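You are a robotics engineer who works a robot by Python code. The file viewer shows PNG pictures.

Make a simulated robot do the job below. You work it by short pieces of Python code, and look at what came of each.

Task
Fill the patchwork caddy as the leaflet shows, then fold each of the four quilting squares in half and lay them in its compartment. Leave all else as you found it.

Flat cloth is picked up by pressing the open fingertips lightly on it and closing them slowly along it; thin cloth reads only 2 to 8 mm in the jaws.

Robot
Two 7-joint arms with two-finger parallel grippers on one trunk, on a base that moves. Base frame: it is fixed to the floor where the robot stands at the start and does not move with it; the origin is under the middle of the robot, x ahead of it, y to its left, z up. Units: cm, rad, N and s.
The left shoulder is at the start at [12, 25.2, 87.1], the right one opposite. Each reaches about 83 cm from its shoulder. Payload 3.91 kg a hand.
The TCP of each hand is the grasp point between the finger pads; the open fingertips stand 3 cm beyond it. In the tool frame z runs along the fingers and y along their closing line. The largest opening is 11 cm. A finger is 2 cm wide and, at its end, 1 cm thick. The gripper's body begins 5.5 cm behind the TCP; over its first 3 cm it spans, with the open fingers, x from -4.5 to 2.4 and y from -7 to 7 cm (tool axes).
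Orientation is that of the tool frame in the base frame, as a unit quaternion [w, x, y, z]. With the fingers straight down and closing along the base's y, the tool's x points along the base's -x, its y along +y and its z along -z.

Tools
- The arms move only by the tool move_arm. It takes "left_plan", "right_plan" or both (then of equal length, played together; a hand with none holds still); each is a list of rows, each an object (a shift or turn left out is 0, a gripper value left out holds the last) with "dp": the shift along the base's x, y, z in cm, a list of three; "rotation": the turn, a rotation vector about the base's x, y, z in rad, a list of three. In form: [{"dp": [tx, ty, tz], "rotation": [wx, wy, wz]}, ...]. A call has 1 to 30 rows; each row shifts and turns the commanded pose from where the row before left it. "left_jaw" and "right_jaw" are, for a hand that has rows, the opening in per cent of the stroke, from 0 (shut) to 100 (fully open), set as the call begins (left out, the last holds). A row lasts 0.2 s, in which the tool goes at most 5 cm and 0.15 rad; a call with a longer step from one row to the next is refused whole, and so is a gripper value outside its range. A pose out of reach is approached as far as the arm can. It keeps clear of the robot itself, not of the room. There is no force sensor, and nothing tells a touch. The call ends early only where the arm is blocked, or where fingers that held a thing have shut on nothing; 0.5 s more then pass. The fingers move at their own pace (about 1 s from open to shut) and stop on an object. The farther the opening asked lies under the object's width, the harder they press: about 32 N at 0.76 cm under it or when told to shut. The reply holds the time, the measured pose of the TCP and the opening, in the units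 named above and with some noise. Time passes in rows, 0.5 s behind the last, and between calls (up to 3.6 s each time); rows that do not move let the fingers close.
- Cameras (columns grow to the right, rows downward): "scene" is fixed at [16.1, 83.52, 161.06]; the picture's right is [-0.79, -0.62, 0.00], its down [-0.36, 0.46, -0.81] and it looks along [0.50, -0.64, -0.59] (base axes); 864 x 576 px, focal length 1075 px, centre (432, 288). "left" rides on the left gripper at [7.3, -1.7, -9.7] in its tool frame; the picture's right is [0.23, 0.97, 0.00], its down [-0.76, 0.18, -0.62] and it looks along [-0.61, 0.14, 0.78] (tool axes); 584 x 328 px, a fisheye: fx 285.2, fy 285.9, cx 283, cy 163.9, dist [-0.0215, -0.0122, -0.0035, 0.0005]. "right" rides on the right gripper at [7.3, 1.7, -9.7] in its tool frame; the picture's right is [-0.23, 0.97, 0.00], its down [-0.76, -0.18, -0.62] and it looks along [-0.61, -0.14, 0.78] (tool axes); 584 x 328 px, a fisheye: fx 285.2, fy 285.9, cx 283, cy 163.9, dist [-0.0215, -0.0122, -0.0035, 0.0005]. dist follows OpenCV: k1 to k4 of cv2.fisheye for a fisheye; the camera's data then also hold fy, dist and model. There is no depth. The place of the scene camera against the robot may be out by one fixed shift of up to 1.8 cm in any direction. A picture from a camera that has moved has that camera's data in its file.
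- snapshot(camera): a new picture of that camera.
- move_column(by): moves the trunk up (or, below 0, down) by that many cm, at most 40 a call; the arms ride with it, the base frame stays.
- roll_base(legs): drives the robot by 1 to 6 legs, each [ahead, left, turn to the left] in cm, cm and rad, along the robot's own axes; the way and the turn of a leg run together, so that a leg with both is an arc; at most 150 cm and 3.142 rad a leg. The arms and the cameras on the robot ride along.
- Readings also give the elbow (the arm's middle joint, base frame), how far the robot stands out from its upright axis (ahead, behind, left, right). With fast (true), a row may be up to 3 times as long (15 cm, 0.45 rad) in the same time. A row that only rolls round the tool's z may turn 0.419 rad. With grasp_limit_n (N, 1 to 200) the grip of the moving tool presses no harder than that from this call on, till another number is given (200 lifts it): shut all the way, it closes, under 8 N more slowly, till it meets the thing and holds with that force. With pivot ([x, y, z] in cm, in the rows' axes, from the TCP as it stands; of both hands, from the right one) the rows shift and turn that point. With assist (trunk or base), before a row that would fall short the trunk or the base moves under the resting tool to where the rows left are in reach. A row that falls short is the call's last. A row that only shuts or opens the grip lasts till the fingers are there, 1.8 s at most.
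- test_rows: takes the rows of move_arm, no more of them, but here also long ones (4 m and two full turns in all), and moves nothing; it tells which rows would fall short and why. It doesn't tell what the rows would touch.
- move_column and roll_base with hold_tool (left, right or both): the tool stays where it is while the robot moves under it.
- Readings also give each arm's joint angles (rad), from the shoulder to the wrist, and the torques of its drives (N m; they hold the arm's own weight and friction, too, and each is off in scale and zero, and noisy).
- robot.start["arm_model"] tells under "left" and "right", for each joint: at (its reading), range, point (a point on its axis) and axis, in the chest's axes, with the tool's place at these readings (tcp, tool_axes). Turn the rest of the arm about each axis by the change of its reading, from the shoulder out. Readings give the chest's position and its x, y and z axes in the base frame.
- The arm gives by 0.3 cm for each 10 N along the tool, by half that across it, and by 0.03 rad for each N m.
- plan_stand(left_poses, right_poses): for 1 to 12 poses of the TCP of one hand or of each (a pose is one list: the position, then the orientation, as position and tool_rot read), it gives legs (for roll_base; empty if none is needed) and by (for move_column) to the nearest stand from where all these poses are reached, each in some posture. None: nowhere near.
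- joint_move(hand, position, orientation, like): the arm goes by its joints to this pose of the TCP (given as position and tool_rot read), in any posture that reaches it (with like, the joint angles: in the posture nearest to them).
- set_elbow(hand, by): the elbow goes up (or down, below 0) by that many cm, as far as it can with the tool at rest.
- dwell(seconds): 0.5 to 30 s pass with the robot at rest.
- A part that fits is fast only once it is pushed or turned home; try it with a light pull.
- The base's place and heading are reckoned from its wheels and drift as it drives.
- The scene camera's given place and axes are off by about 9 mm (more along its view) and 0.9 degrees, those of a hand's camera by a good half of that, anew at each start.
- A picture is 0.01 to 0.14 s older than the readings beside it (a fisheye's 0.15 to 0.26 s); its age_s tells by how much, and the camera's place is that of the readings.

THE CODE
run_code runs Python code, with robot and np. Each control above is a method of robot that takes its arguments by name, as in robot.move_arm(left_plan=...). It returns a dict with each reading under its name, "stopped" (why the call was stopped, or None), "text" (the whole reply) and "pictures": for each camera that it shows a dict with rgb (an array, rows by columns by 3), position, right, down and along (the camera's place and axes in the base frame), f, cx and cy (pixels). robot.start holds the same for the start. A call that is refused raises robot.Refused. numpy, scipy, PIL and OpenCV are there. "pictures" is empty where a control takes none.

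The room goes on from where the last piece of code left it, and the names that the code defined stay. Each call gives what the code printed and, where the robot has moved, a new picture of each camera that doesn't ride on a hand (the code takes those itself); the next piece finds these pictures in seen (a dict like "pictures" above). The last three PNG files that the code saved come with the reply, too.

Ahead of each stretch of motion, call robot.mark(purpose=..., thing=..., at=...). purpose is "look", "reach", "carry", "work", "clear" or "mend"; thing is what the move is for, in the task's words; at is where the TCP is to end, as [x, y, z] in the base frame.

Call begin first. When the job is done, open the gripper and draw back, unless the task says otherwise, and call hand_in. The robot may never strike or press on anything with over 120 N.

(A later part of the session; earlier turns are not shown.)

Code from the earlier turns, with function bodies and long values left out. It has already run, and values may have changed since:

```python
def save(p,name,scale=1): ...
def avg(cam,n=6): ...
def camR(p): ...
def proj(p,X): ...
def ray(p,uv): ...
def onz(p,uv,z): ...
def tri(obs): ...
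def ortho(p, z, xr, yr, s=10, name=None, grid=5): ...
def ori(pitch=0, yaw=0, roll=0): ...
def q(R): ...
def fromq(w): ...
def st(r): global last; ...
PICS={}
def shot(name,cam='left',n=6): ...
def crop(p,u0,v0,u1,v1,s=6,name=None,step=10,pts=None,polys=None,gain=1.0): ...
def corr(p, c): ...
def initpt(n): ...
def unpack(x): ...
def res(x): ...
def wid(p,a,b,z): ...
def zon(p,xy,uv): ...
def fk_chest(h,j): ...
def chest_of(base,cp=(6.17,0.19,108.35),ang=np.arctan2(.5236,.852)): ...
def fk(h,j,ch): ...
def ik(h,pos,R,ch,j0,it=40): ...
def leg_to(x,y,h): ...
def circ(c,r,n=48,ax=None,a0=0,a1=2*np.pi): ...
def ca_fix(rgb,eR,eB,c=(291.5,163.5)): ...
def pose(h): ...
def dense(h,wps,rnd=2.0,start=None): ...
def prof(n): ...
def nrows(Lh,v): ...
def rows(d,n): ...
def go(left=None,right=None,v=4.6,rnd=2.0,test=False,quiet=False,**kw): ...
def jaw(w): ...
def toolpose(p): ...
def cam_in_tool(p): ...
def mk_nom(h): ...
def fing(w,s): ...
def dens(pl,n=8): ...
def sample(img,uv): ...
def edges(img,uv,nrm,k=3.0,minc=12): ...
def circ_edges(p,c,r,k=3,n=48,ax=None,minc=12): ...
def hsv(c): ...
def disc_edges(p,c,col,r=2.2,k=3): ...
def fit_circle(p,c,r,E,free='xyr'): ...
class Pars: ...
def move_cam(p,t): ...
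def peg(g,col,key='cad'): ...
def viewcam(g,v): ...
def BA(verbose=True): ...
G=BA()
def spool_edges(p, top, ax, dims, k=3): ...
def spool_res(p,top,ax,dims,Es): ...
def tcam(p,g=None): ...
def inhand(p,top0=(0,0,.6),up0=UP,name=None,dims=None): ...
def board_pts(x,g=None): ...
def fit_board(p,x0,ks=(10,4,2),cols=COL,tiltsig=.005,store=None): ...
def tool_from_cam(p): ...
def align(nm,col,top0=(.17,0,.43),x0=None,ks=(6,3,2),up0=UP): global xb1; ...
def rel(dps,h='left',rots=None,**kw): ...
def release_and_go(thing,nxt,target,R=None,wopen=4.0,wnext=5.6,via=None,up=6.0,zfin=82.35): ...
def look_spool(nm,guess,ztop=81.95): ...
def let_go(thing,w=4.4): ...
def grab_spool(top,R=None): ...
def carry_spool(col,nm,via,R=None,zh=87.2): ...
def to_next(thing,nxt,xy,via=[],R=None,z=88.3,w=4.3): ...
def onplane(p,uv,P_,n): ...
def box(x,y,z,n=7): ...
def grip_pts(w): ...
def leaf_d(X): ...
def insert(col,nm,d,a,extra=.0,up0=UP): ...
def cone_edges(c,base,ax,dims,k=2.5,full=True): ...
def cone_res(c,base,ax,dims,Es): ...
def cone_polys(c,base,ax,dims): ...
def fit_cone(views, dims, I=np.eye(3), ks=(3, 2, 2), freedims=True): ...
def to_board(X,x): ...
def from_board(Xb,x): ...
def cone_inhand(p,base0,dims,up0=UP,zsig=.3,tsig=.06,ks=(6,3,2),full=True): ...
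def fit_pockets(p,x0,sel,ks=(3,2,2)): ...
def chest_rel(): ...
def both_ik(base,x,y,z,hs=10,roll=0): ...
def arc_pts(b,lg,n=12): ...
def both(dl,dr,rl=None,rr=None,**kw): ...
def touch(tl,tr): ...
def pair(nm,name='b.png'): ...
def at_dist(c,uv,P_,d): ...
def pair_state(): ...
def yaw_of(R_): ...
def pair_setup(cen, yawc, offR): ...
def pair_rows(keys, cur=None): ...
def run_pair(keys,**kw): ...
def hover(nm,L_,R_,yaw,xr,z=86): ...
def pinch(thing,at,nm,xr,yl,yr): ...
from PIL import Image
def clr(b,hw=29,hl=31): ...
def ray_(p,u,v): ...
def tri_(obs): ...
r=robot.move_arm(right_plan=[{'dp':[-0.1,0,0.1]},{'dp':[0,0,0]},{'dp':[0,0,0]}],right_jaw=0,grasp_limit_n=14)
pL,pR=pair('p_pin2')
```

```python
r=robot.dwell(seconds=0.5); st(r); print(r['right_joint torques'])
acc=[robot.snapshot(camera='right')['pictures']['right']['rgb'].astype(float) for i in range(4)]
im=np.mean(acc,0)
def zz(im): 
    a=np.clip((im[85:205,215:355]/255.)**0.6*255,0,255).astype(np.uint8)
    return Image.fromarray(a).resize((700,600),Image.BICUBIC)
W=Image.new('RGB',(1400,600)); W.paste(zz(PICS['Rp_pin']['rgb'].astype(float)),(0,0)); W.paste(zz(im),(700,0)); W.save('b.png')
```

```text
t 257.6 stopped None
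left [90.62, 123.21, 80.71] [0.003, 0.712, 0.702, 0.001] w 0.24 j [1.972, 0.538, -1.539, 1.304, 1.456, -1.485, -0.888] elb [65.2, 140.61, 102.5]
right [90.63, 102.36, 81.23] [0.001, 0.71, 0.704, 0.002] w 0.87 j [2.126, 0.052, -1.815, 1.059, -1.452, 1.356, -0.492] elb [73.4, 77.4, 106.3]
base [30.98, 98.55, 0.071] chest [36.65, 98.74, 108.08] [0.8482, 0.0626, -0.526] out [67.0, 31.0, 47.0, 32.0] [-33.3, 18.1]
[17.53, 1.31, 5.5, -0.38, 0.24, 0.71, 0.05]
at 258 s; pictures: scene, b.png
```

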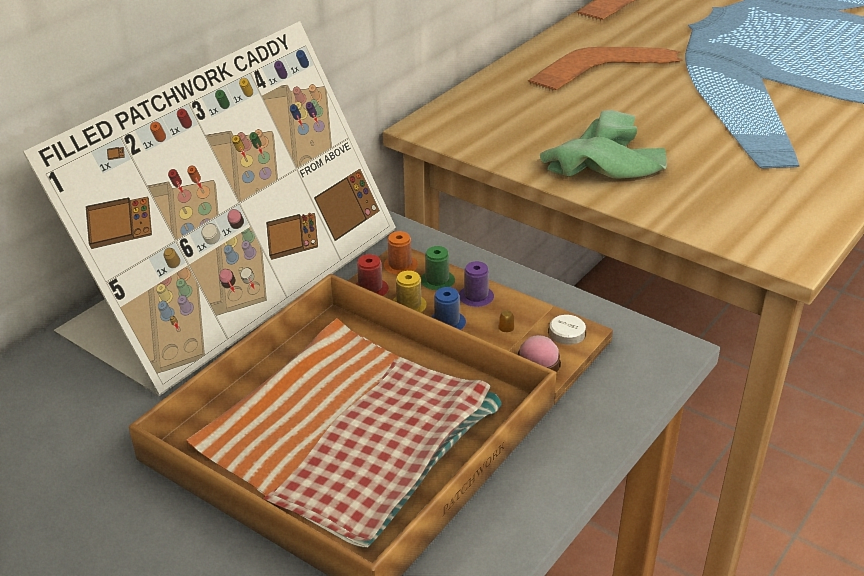

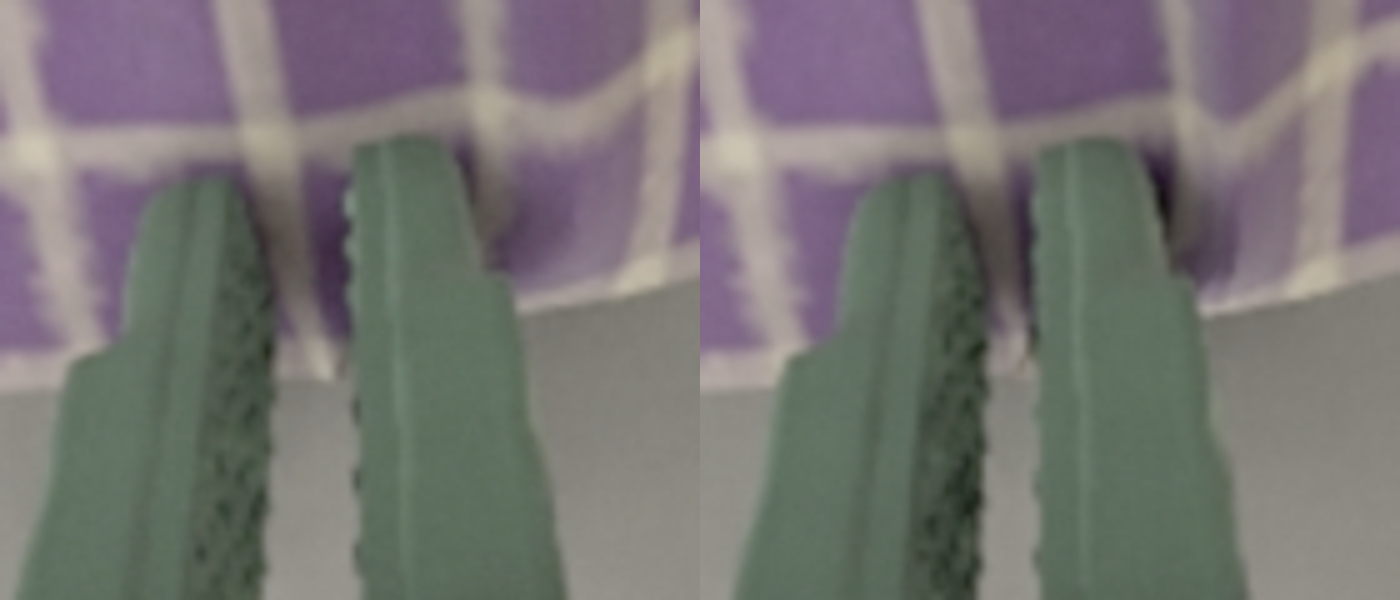

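```python
r=robot.move_arm(right_plan=[{'dp':[0,0,0.1]},{'dp':[0,0,0.1]},{'dp':[0,0,0]}],right_jaw=0); st(r); print(r['right_joint torques'])
pL,pR=pair('p_pin3')
acc=[robot.snapshot(camera='right')['pictures']['right']['rgb'].astype(float) for i in range(4)]
im2=np.mean(acc,0)
W=Image.new('RGB',(1400,600)); W.paste(zz(im),(0,0)); W.paste(zz(im2),(700,0)); W.save('c.png')
```

```text
t 258.8 stopped None
left [90.62, 123.21, 80.71] [0.003, 0.712, 0.702, 0.001] w 0.24 j [1.972, 0.538, -1.539, 1.304, 1.456, -1.484, -0.888] elb [65.2, 140.61, 102.5]
right [90.6, 102.44, 81.54] [0.0, 0.711, 0.703, 0.004] w 0.51 j [2.129, 0.054, -1.812, 1.063, -1.45, 1.356, -0.489] elb [73.5, 77.28, 106.51]
base [30.98, 98.55, 0.071] chest [36.64, 98.76, 108.08] [0.8482, 0.0626, -0.5259] out [67.0, 31.0, 47.0, 32.0] [-33.3, 18.1]
[16.48, 2.12, 4.74, -1.04, -0.01, 1.14, 0.06]
at 259 s; pictures: scene, b.png, c.png
```

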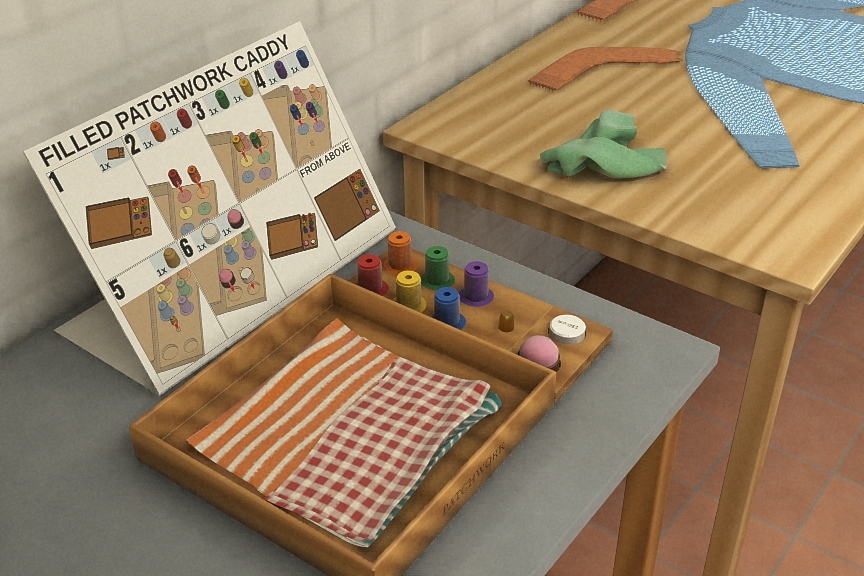

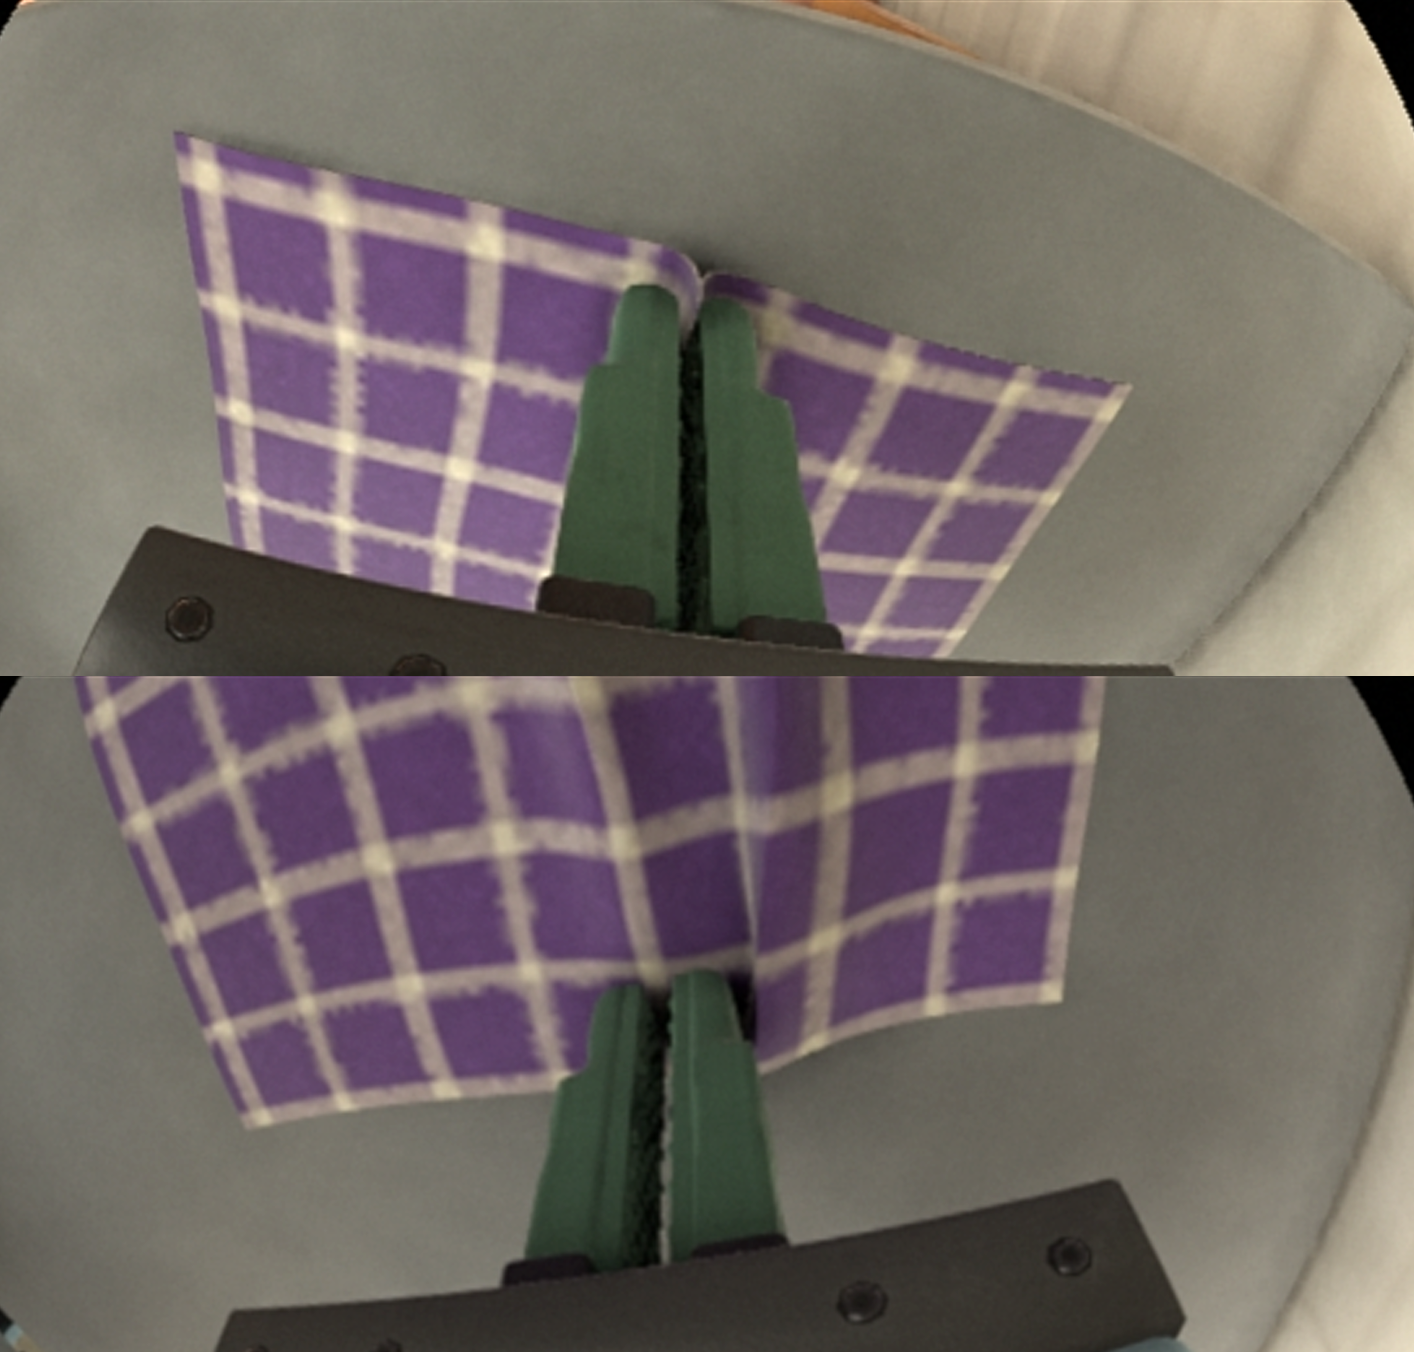

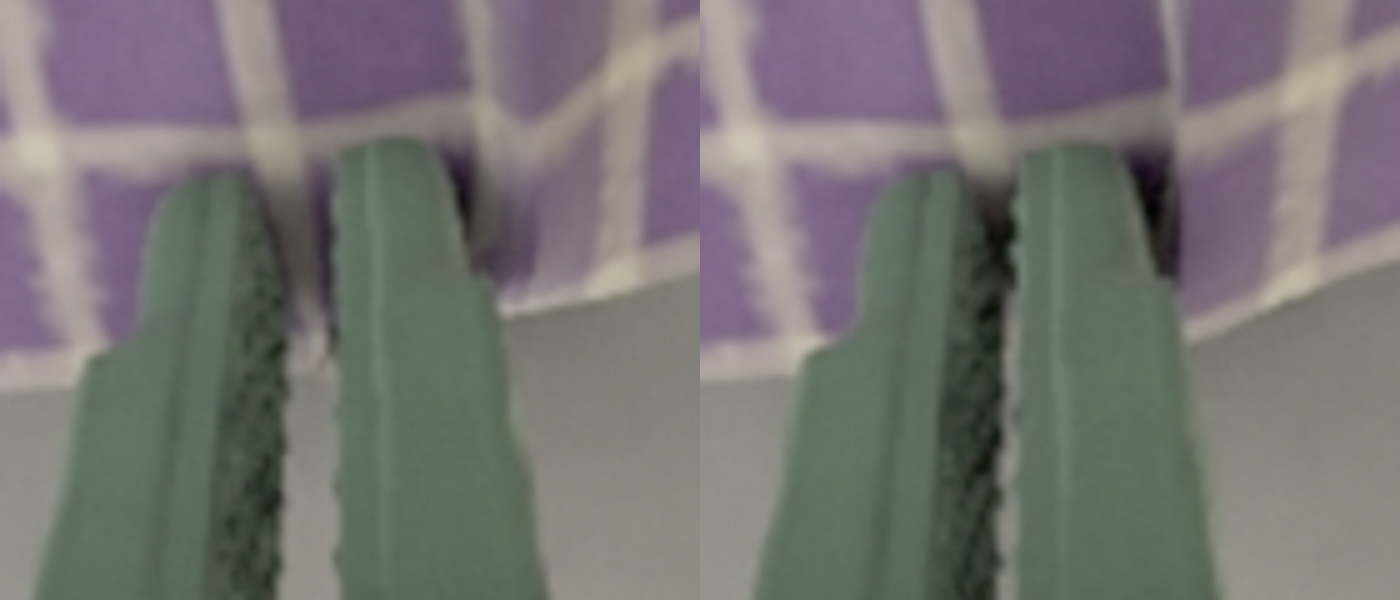

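```python
robot.mark(purpose='work',thing='purple quilting square',at=[90.6,123.2,99.5])
dl=[[0,0,z] for z in [0.1,.5,1.0,1.1,.8]]
dr=[[0,0,z] for z in [0.1,.4,.9,1.0,.8]]
r=both(dl,dr,grasp_limit_n=20)
pL,pR=pair('p_l1')
```

```text
t 260.5 stopped None
left [90.53, 123.24, 84.04] [-0.001, 0.712, 0.702, 0.001] w 0.22 j [2.04, 0.545, -1.546, 1.326, 1.503, -1.536, -0.876] elb [65.3, 140.8, 104.42]
right [90.54, 102.31, 84.54] [-0.001, 0.711, 0.703, 0.001] w 0.19 j [2.178, 0.068, -1.785, 1.087, -1.424, 1.407, -0.482] elb [73.5, 76.9, 107.99]
base [30.98, 98.55, 0.071] chest [36.71, 98.75, 107.96] [0.8474, 0.0625, -0.5273] out [67.0, 31.0, 47.0, 32.0] [-33.3, 18.1]
torq [20.3, 1.64, 9.06, -0.86, -0.22, -0.23, 0.06] [19.79, 0.77, 7.11, -1.34, 0.01, 0.26, -0.02]
at 261 s; pictures: scene, b.png
```

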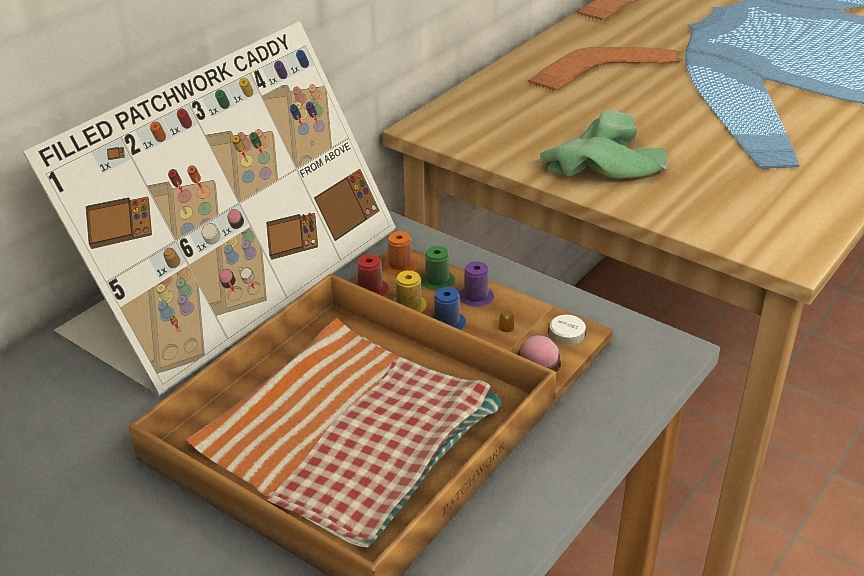

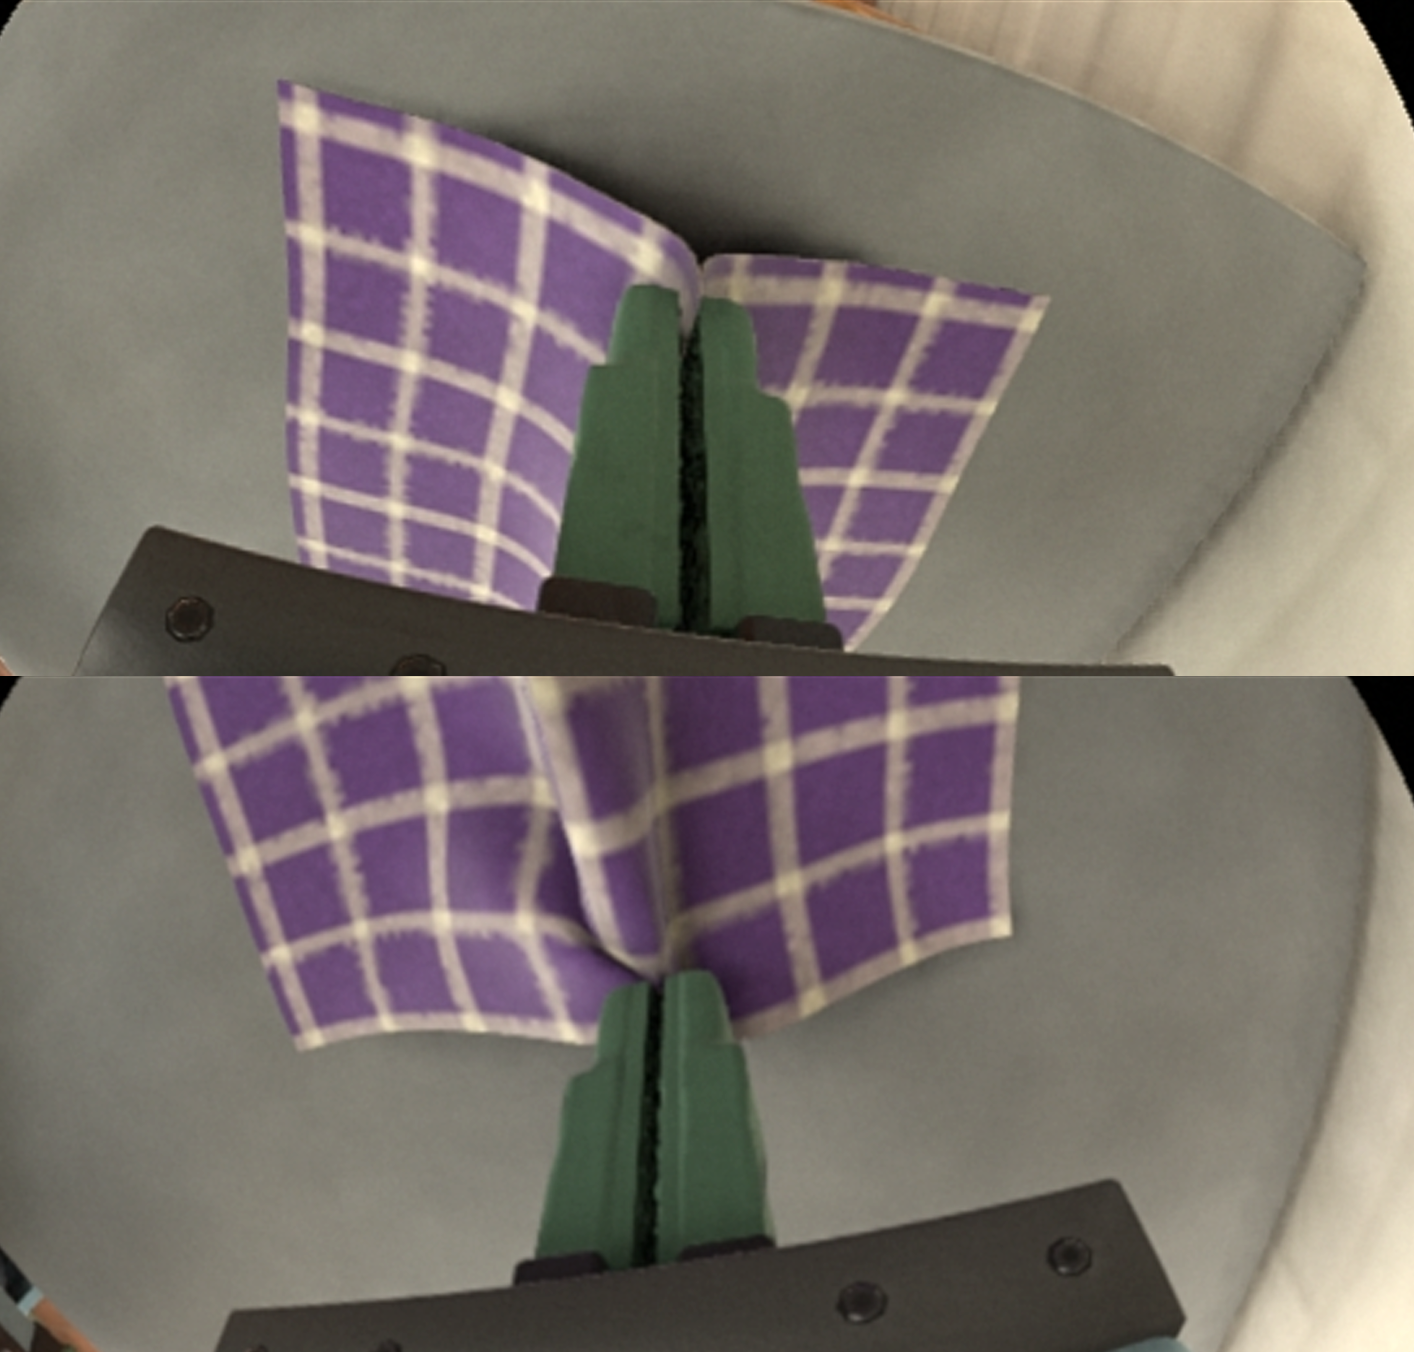

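```python
acc=[robot.snapshot(camera='right')['pictures']['right']['rgb'].astype(float) for i in range(4)]
im3=np.mean(acc,0)
a=np.clip((im3[0:220,60:440]/255.)**0.7*255,0,255).astype(np.uint8)
Image.fromarray(a).resize((380*4,220*4),Image.BICUBIC).save('b.png')
ortho(corr(pR,G['right']),77.9,(76,104),(98,112),36,name='a.png',grid=1)
ortho(corr(pL,G['left']),77.9,(76,104),(110,128),36,name='c.png',grid=1)
```

```text
at 261 s; pictures: b.png, a.png, c.png
```

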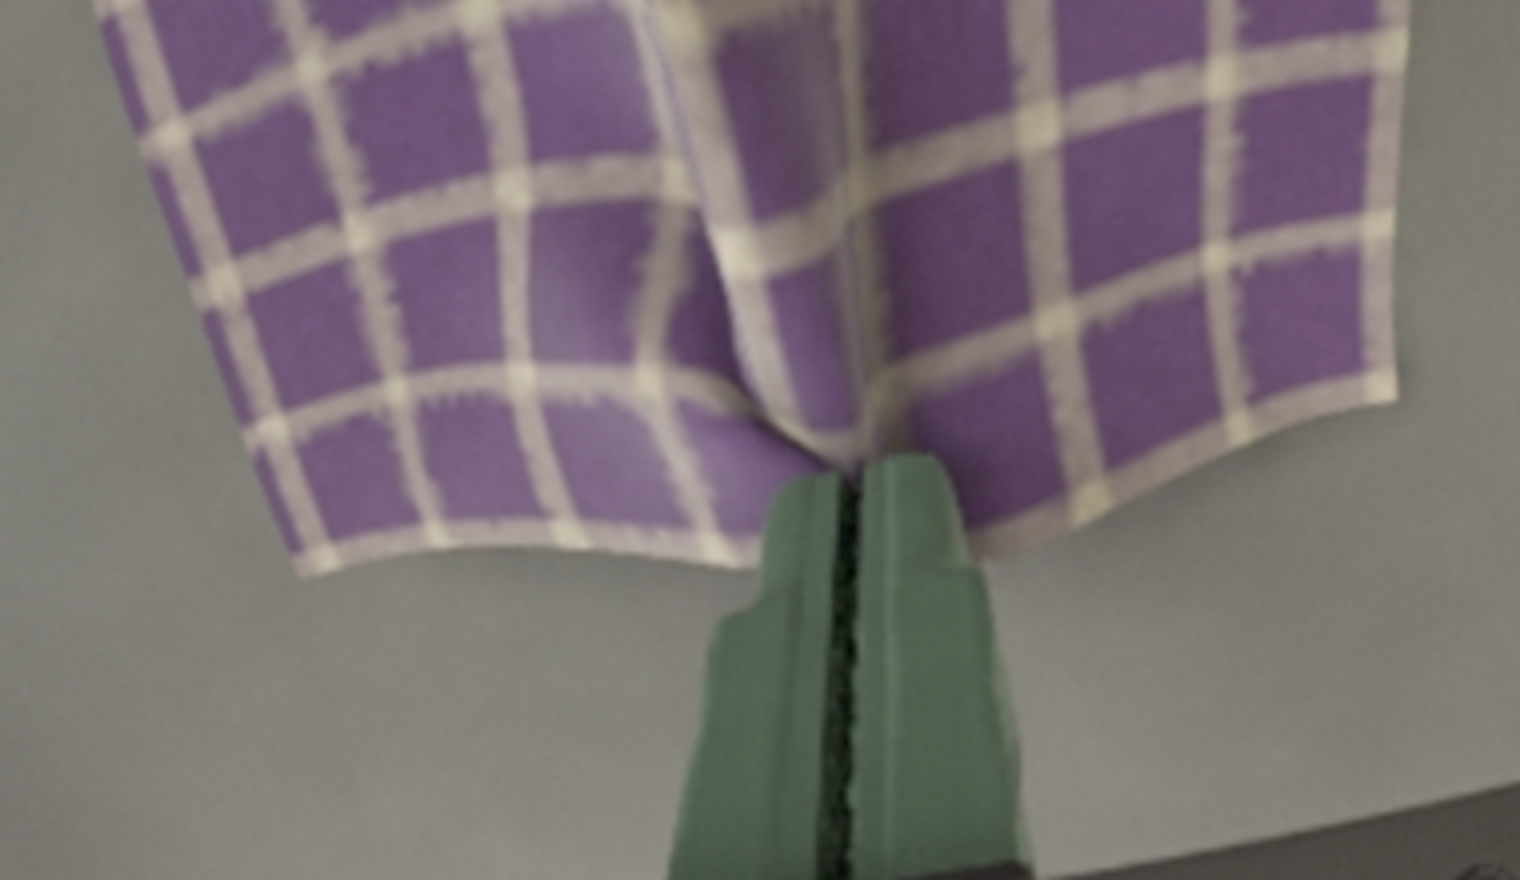

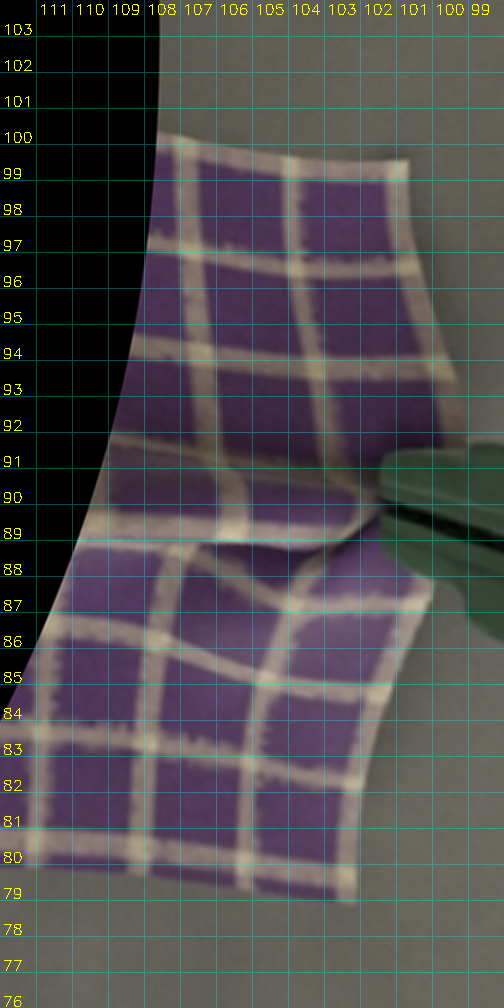

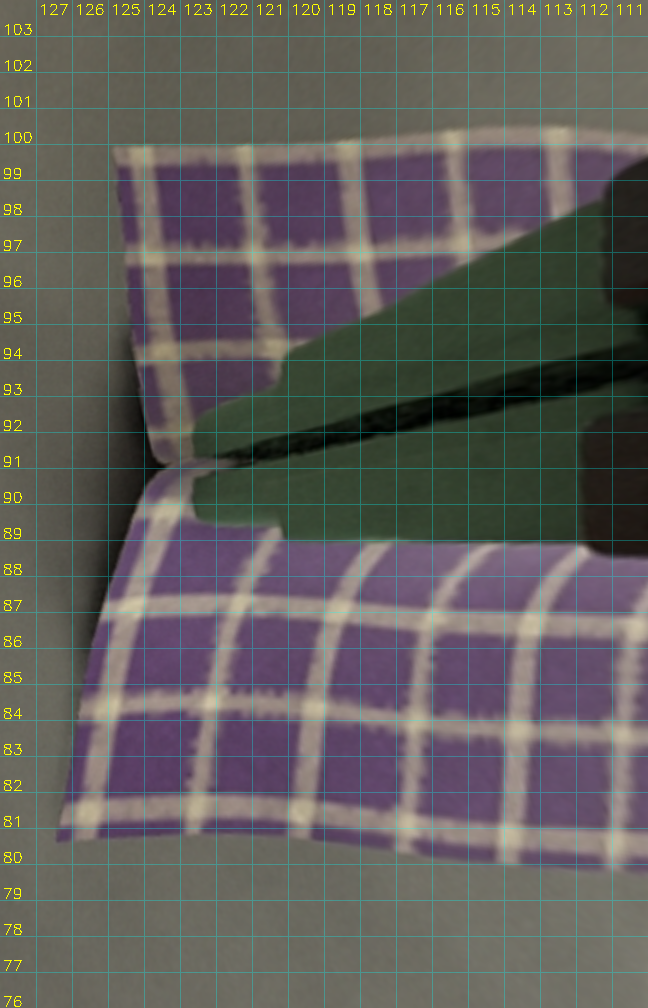

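```python
robot.mark(purpose='mend',thing='purple quilting square',at=[89.3,102.8,81.4])
r=robot.move_arm(right_plan=[{'dp':[0,0,0]},{'dp':[0,0,0]},{'dp':[-0.6,0.2,0]},{'dp':[-0.6,0.2,0]}],right_jaw=jaw(5.5)); st(r)
pL,pR=pair('p_re')
ortho(corr(pR,G['right']),77.9,(76,104),(98,112),36,name='a.png',grid=1)
```

```text
t 262.5 stopped None
left [90.53, 123.24, 84.02] [-0.002, 0.712, 0.702, 0.001] w 0.22 j [2.04, 0.545, -1.548, 1.326, 1.503, -1.536, -0.876] elb [65.3, 140.8, 104.42]
right [89.34, 102.64, 84.47] [-0.001, 0.712, 0.702, 0.001] w 5.47 j [2.183, 0.08, -1.785, 1.148, -1.429, 1.4, -0.433] elb [73.5, 76.48, 108.19]
base [30.98, 98.55, 0.071] chest [36.72, 98.75, 107.96] [0.8473, 0.0625, -0.5274] out [67.0, 31.0, 47.0, 33.0] [-33.3, 18.1]
at 262 s; pictures: scene, b.png, a.png
```

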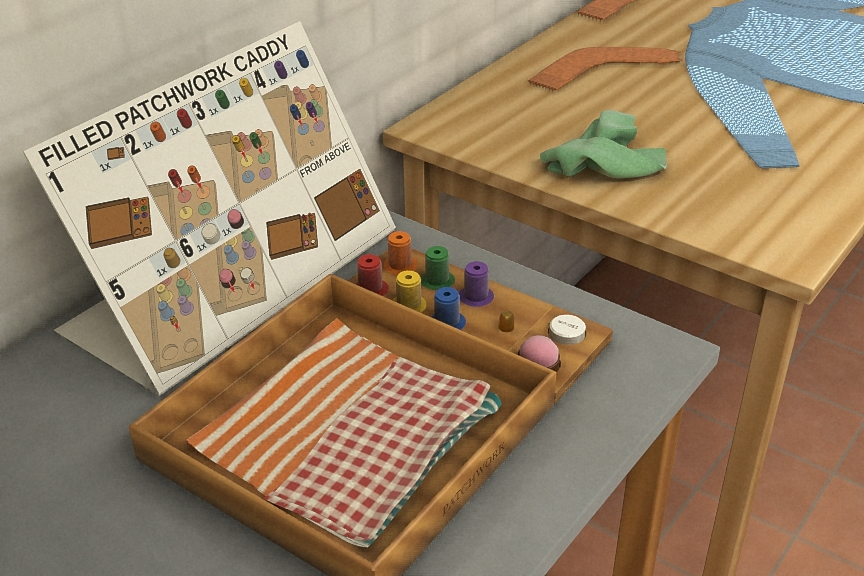

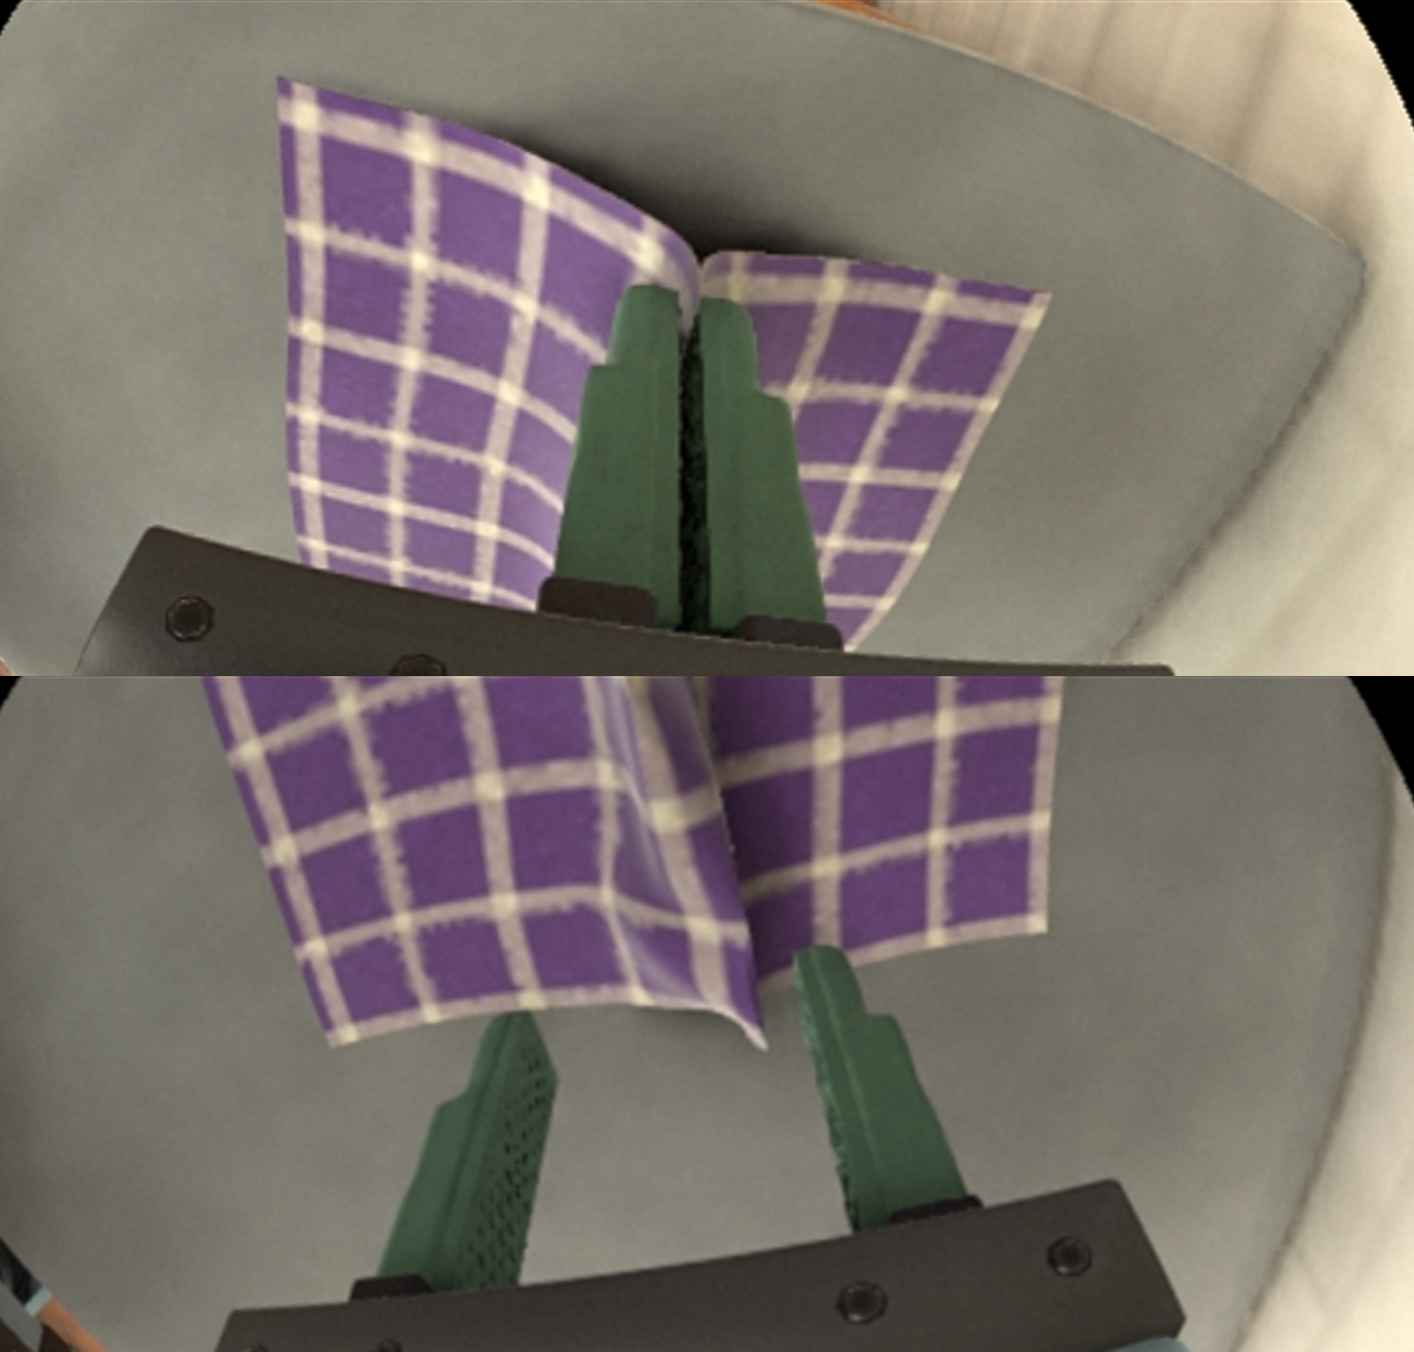

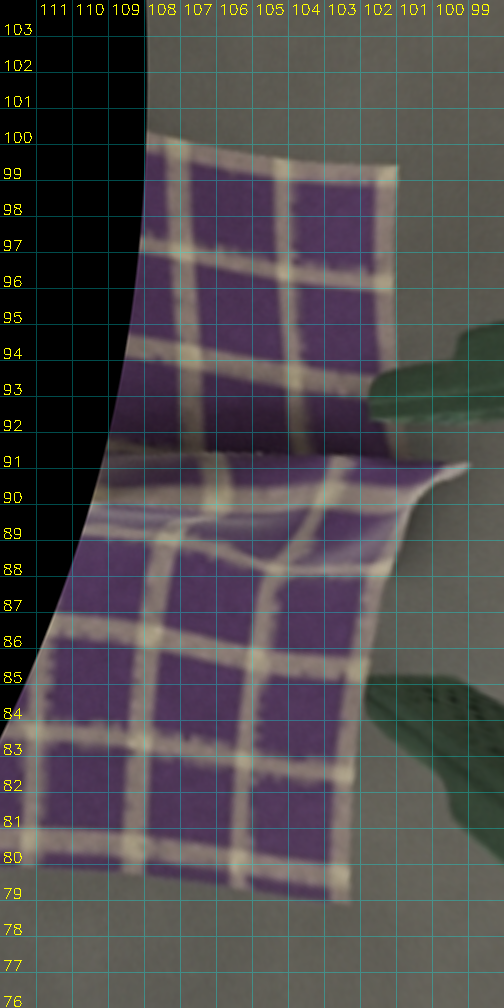

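```python
r=robot.move_arm(right_plan=[{'dp':[0,0,-1.3]},{'dp':[-0.05,0,-1.2]},{'dp':[-0.05,0,-0.6]}]); st(r); print(r['right_joint torques'])
pL,pR=pair('p_re1')
ortho(corr(pR,G['right']),77.9,(76,104),(98,112),36,name='c.png',grid=1)
r=robot.move_arm(right_plan=[{'dp':[0,0,0]}],right_jaw=0,grasp_limit_n=7.5); st(r)
if r['right_width']>0.35:
    r=robot.dwell(seconds=1.0); st(r)
pL,pR=pair('p_re2')
ortho(corr(pR,G['right']),77.9,(76,104),(98,112),36,name='a.png',grid=1)
```

```text
t 263.4 stopped None
left [90.53, 123.24, 84.01] [-0.002, 0.712, 0.702, 0.001] w 0.22 j [2.039, 0.545, -1.548, 1.325, 1.501, -1.534, -0.876] elb [65.3, 140.8, 104.42]
right [89.26, 102.75, 81.35] [-0.001, 0.711, 0.703, 0.002] w 5.47 j [2.143, 0.066, -1.827, 1.131, -1.443, 1.344, -0.438] elb [73.49, 76.89, 106.8]
base [30.98, 98.55, 0.071] chest [36.68, 98.78, 108.04] [0.8477, 0.0625, -0.5268] out [67.0, 31.0, 47.0, 32.0] [-33.3, 18.1]
[19.36, 1.09, 7.32, -0.66, 0.01, 0.02, 0.03]
t 267.6 stopped None
left [90.53, 123.23, 84.02] [-0.002, 0.712, 0.702, 0.001] w 0.22 j [2.039, 0.545, -1.548, 1.325, 1.503, -1.534, -0.876] elb [65.3, 140.8, 104.42]
right [89.25, 102.7, 81.38] [0.002, 0.711, 0.703, -0.002] w 0.31 j [2.143, 0.063, -1.829, 1.126, -1.443, 1.351, -0.438] elb [73.5, 76.99, 106.82]
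base [30.98, 98.55, 0.071] chest [36.68, 98.77, 108.04] [0.8477, 0.0625, -0.5268] out [67.0, 31.0, 47.0, 32.0] [-33.3, 18.1]
at 268 s; pictures: scene, c.png, b.png, a.png
```

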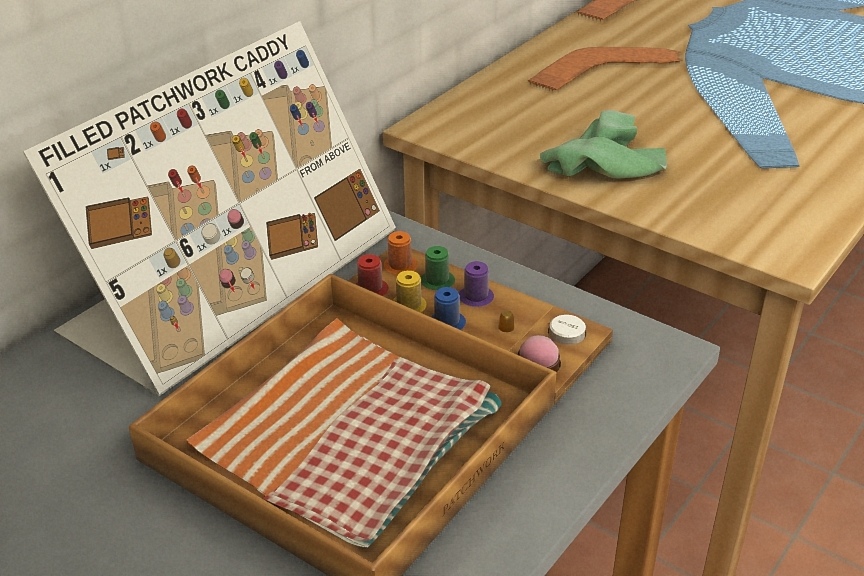

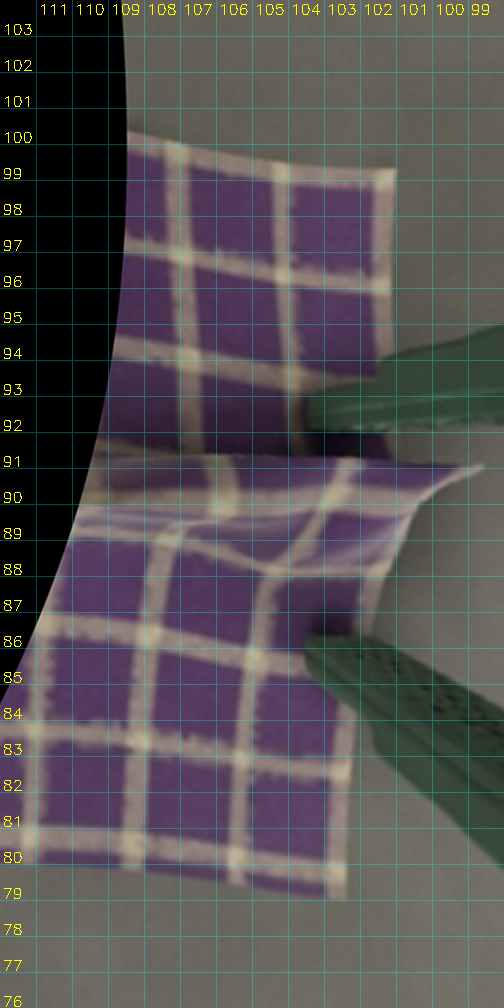

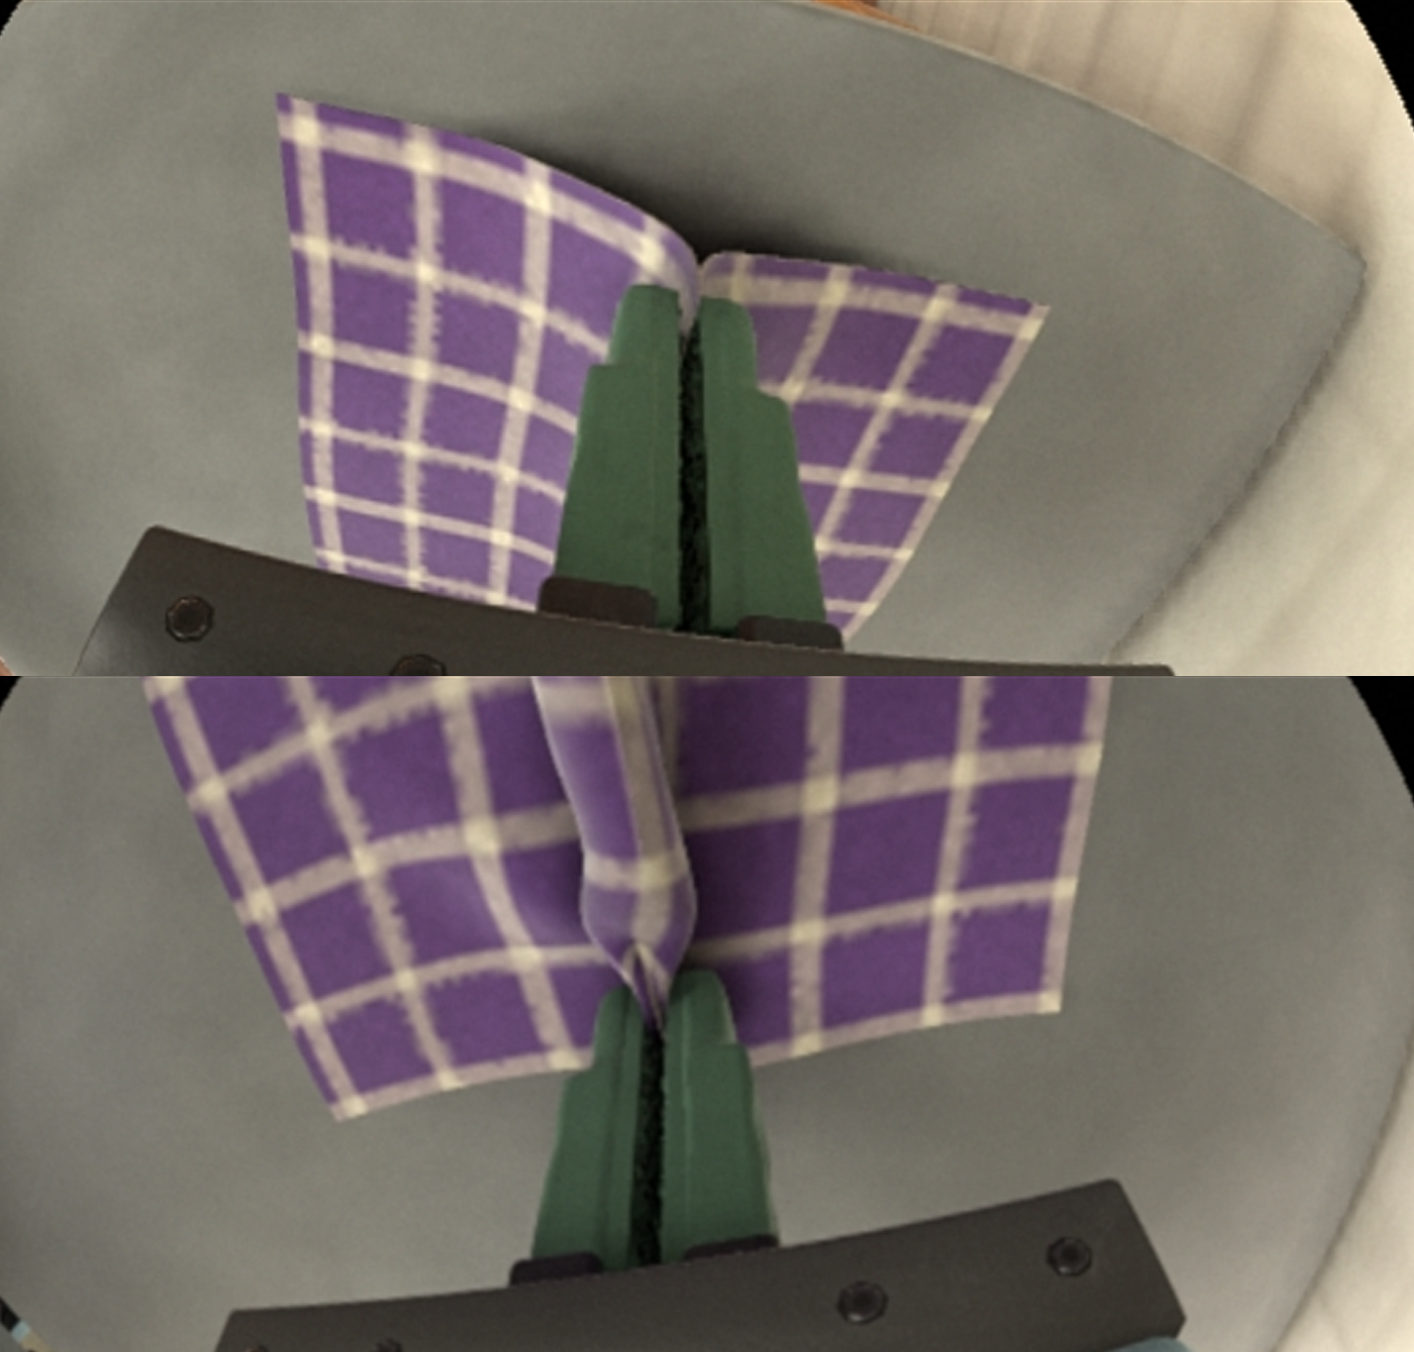

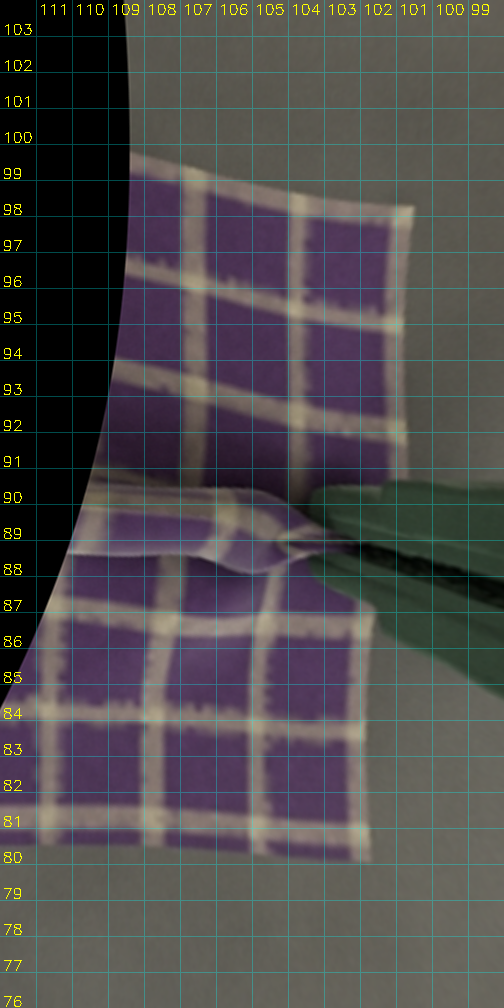

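```python
robot.mark(purpose='work',thing='purple quilting square',at=[90.5,123.2,99.8])
zl=[0,.2,.8,1.5,2,2,2,2,2,1.7,1.1,.5]
zr=[.3,.9,1.5,1.8,2,2,2,2,2,1.7,1.1,.5]
xr=[0,0,0,0,.1,.2,.2,.3,.2,.2,.1,0]
r=both([[0,0,z] for z in zl],[[x,0,z] for x,z in zip(xr,zr)],grasp_limit_n=20)
pL,pR=pair('p_l2')
```

```text
t 270.3 stopped None
left [90.53, 123.25, 99.85] [-0.002, 0.711, 0.703, 0.002] w 0.22 j [2.267, 0.51, -1.442, 1.258, 1.625, -1.801, -0.895] elb [65.61, 139.81, 111.78]
right [90.48, 102.73, 99.18] [0.002, 0.713, 0.702, -0.002] w 0.27 j [2.388, 0.03, -1.676, 0.993, -1.3, 1.641, -0.525] elb [72.31, 78.1, 115.4]
base [30.98, 98.54, 0.071] chest [36.66, 98.75, 108.12] [0.8483, 0.0626, -0.5258] out [67.0, 31.0, 46.0, 31.0] [-33.3, 18.1]
torq [20.33, 0.52, 8.58, -1.5, -0.16, -0.23, 0.0] [19.5, 1.76, 6.54, -1.96, 0.02, 0.11, -0.02]
at 271 s; pictures: scene, b.png
```

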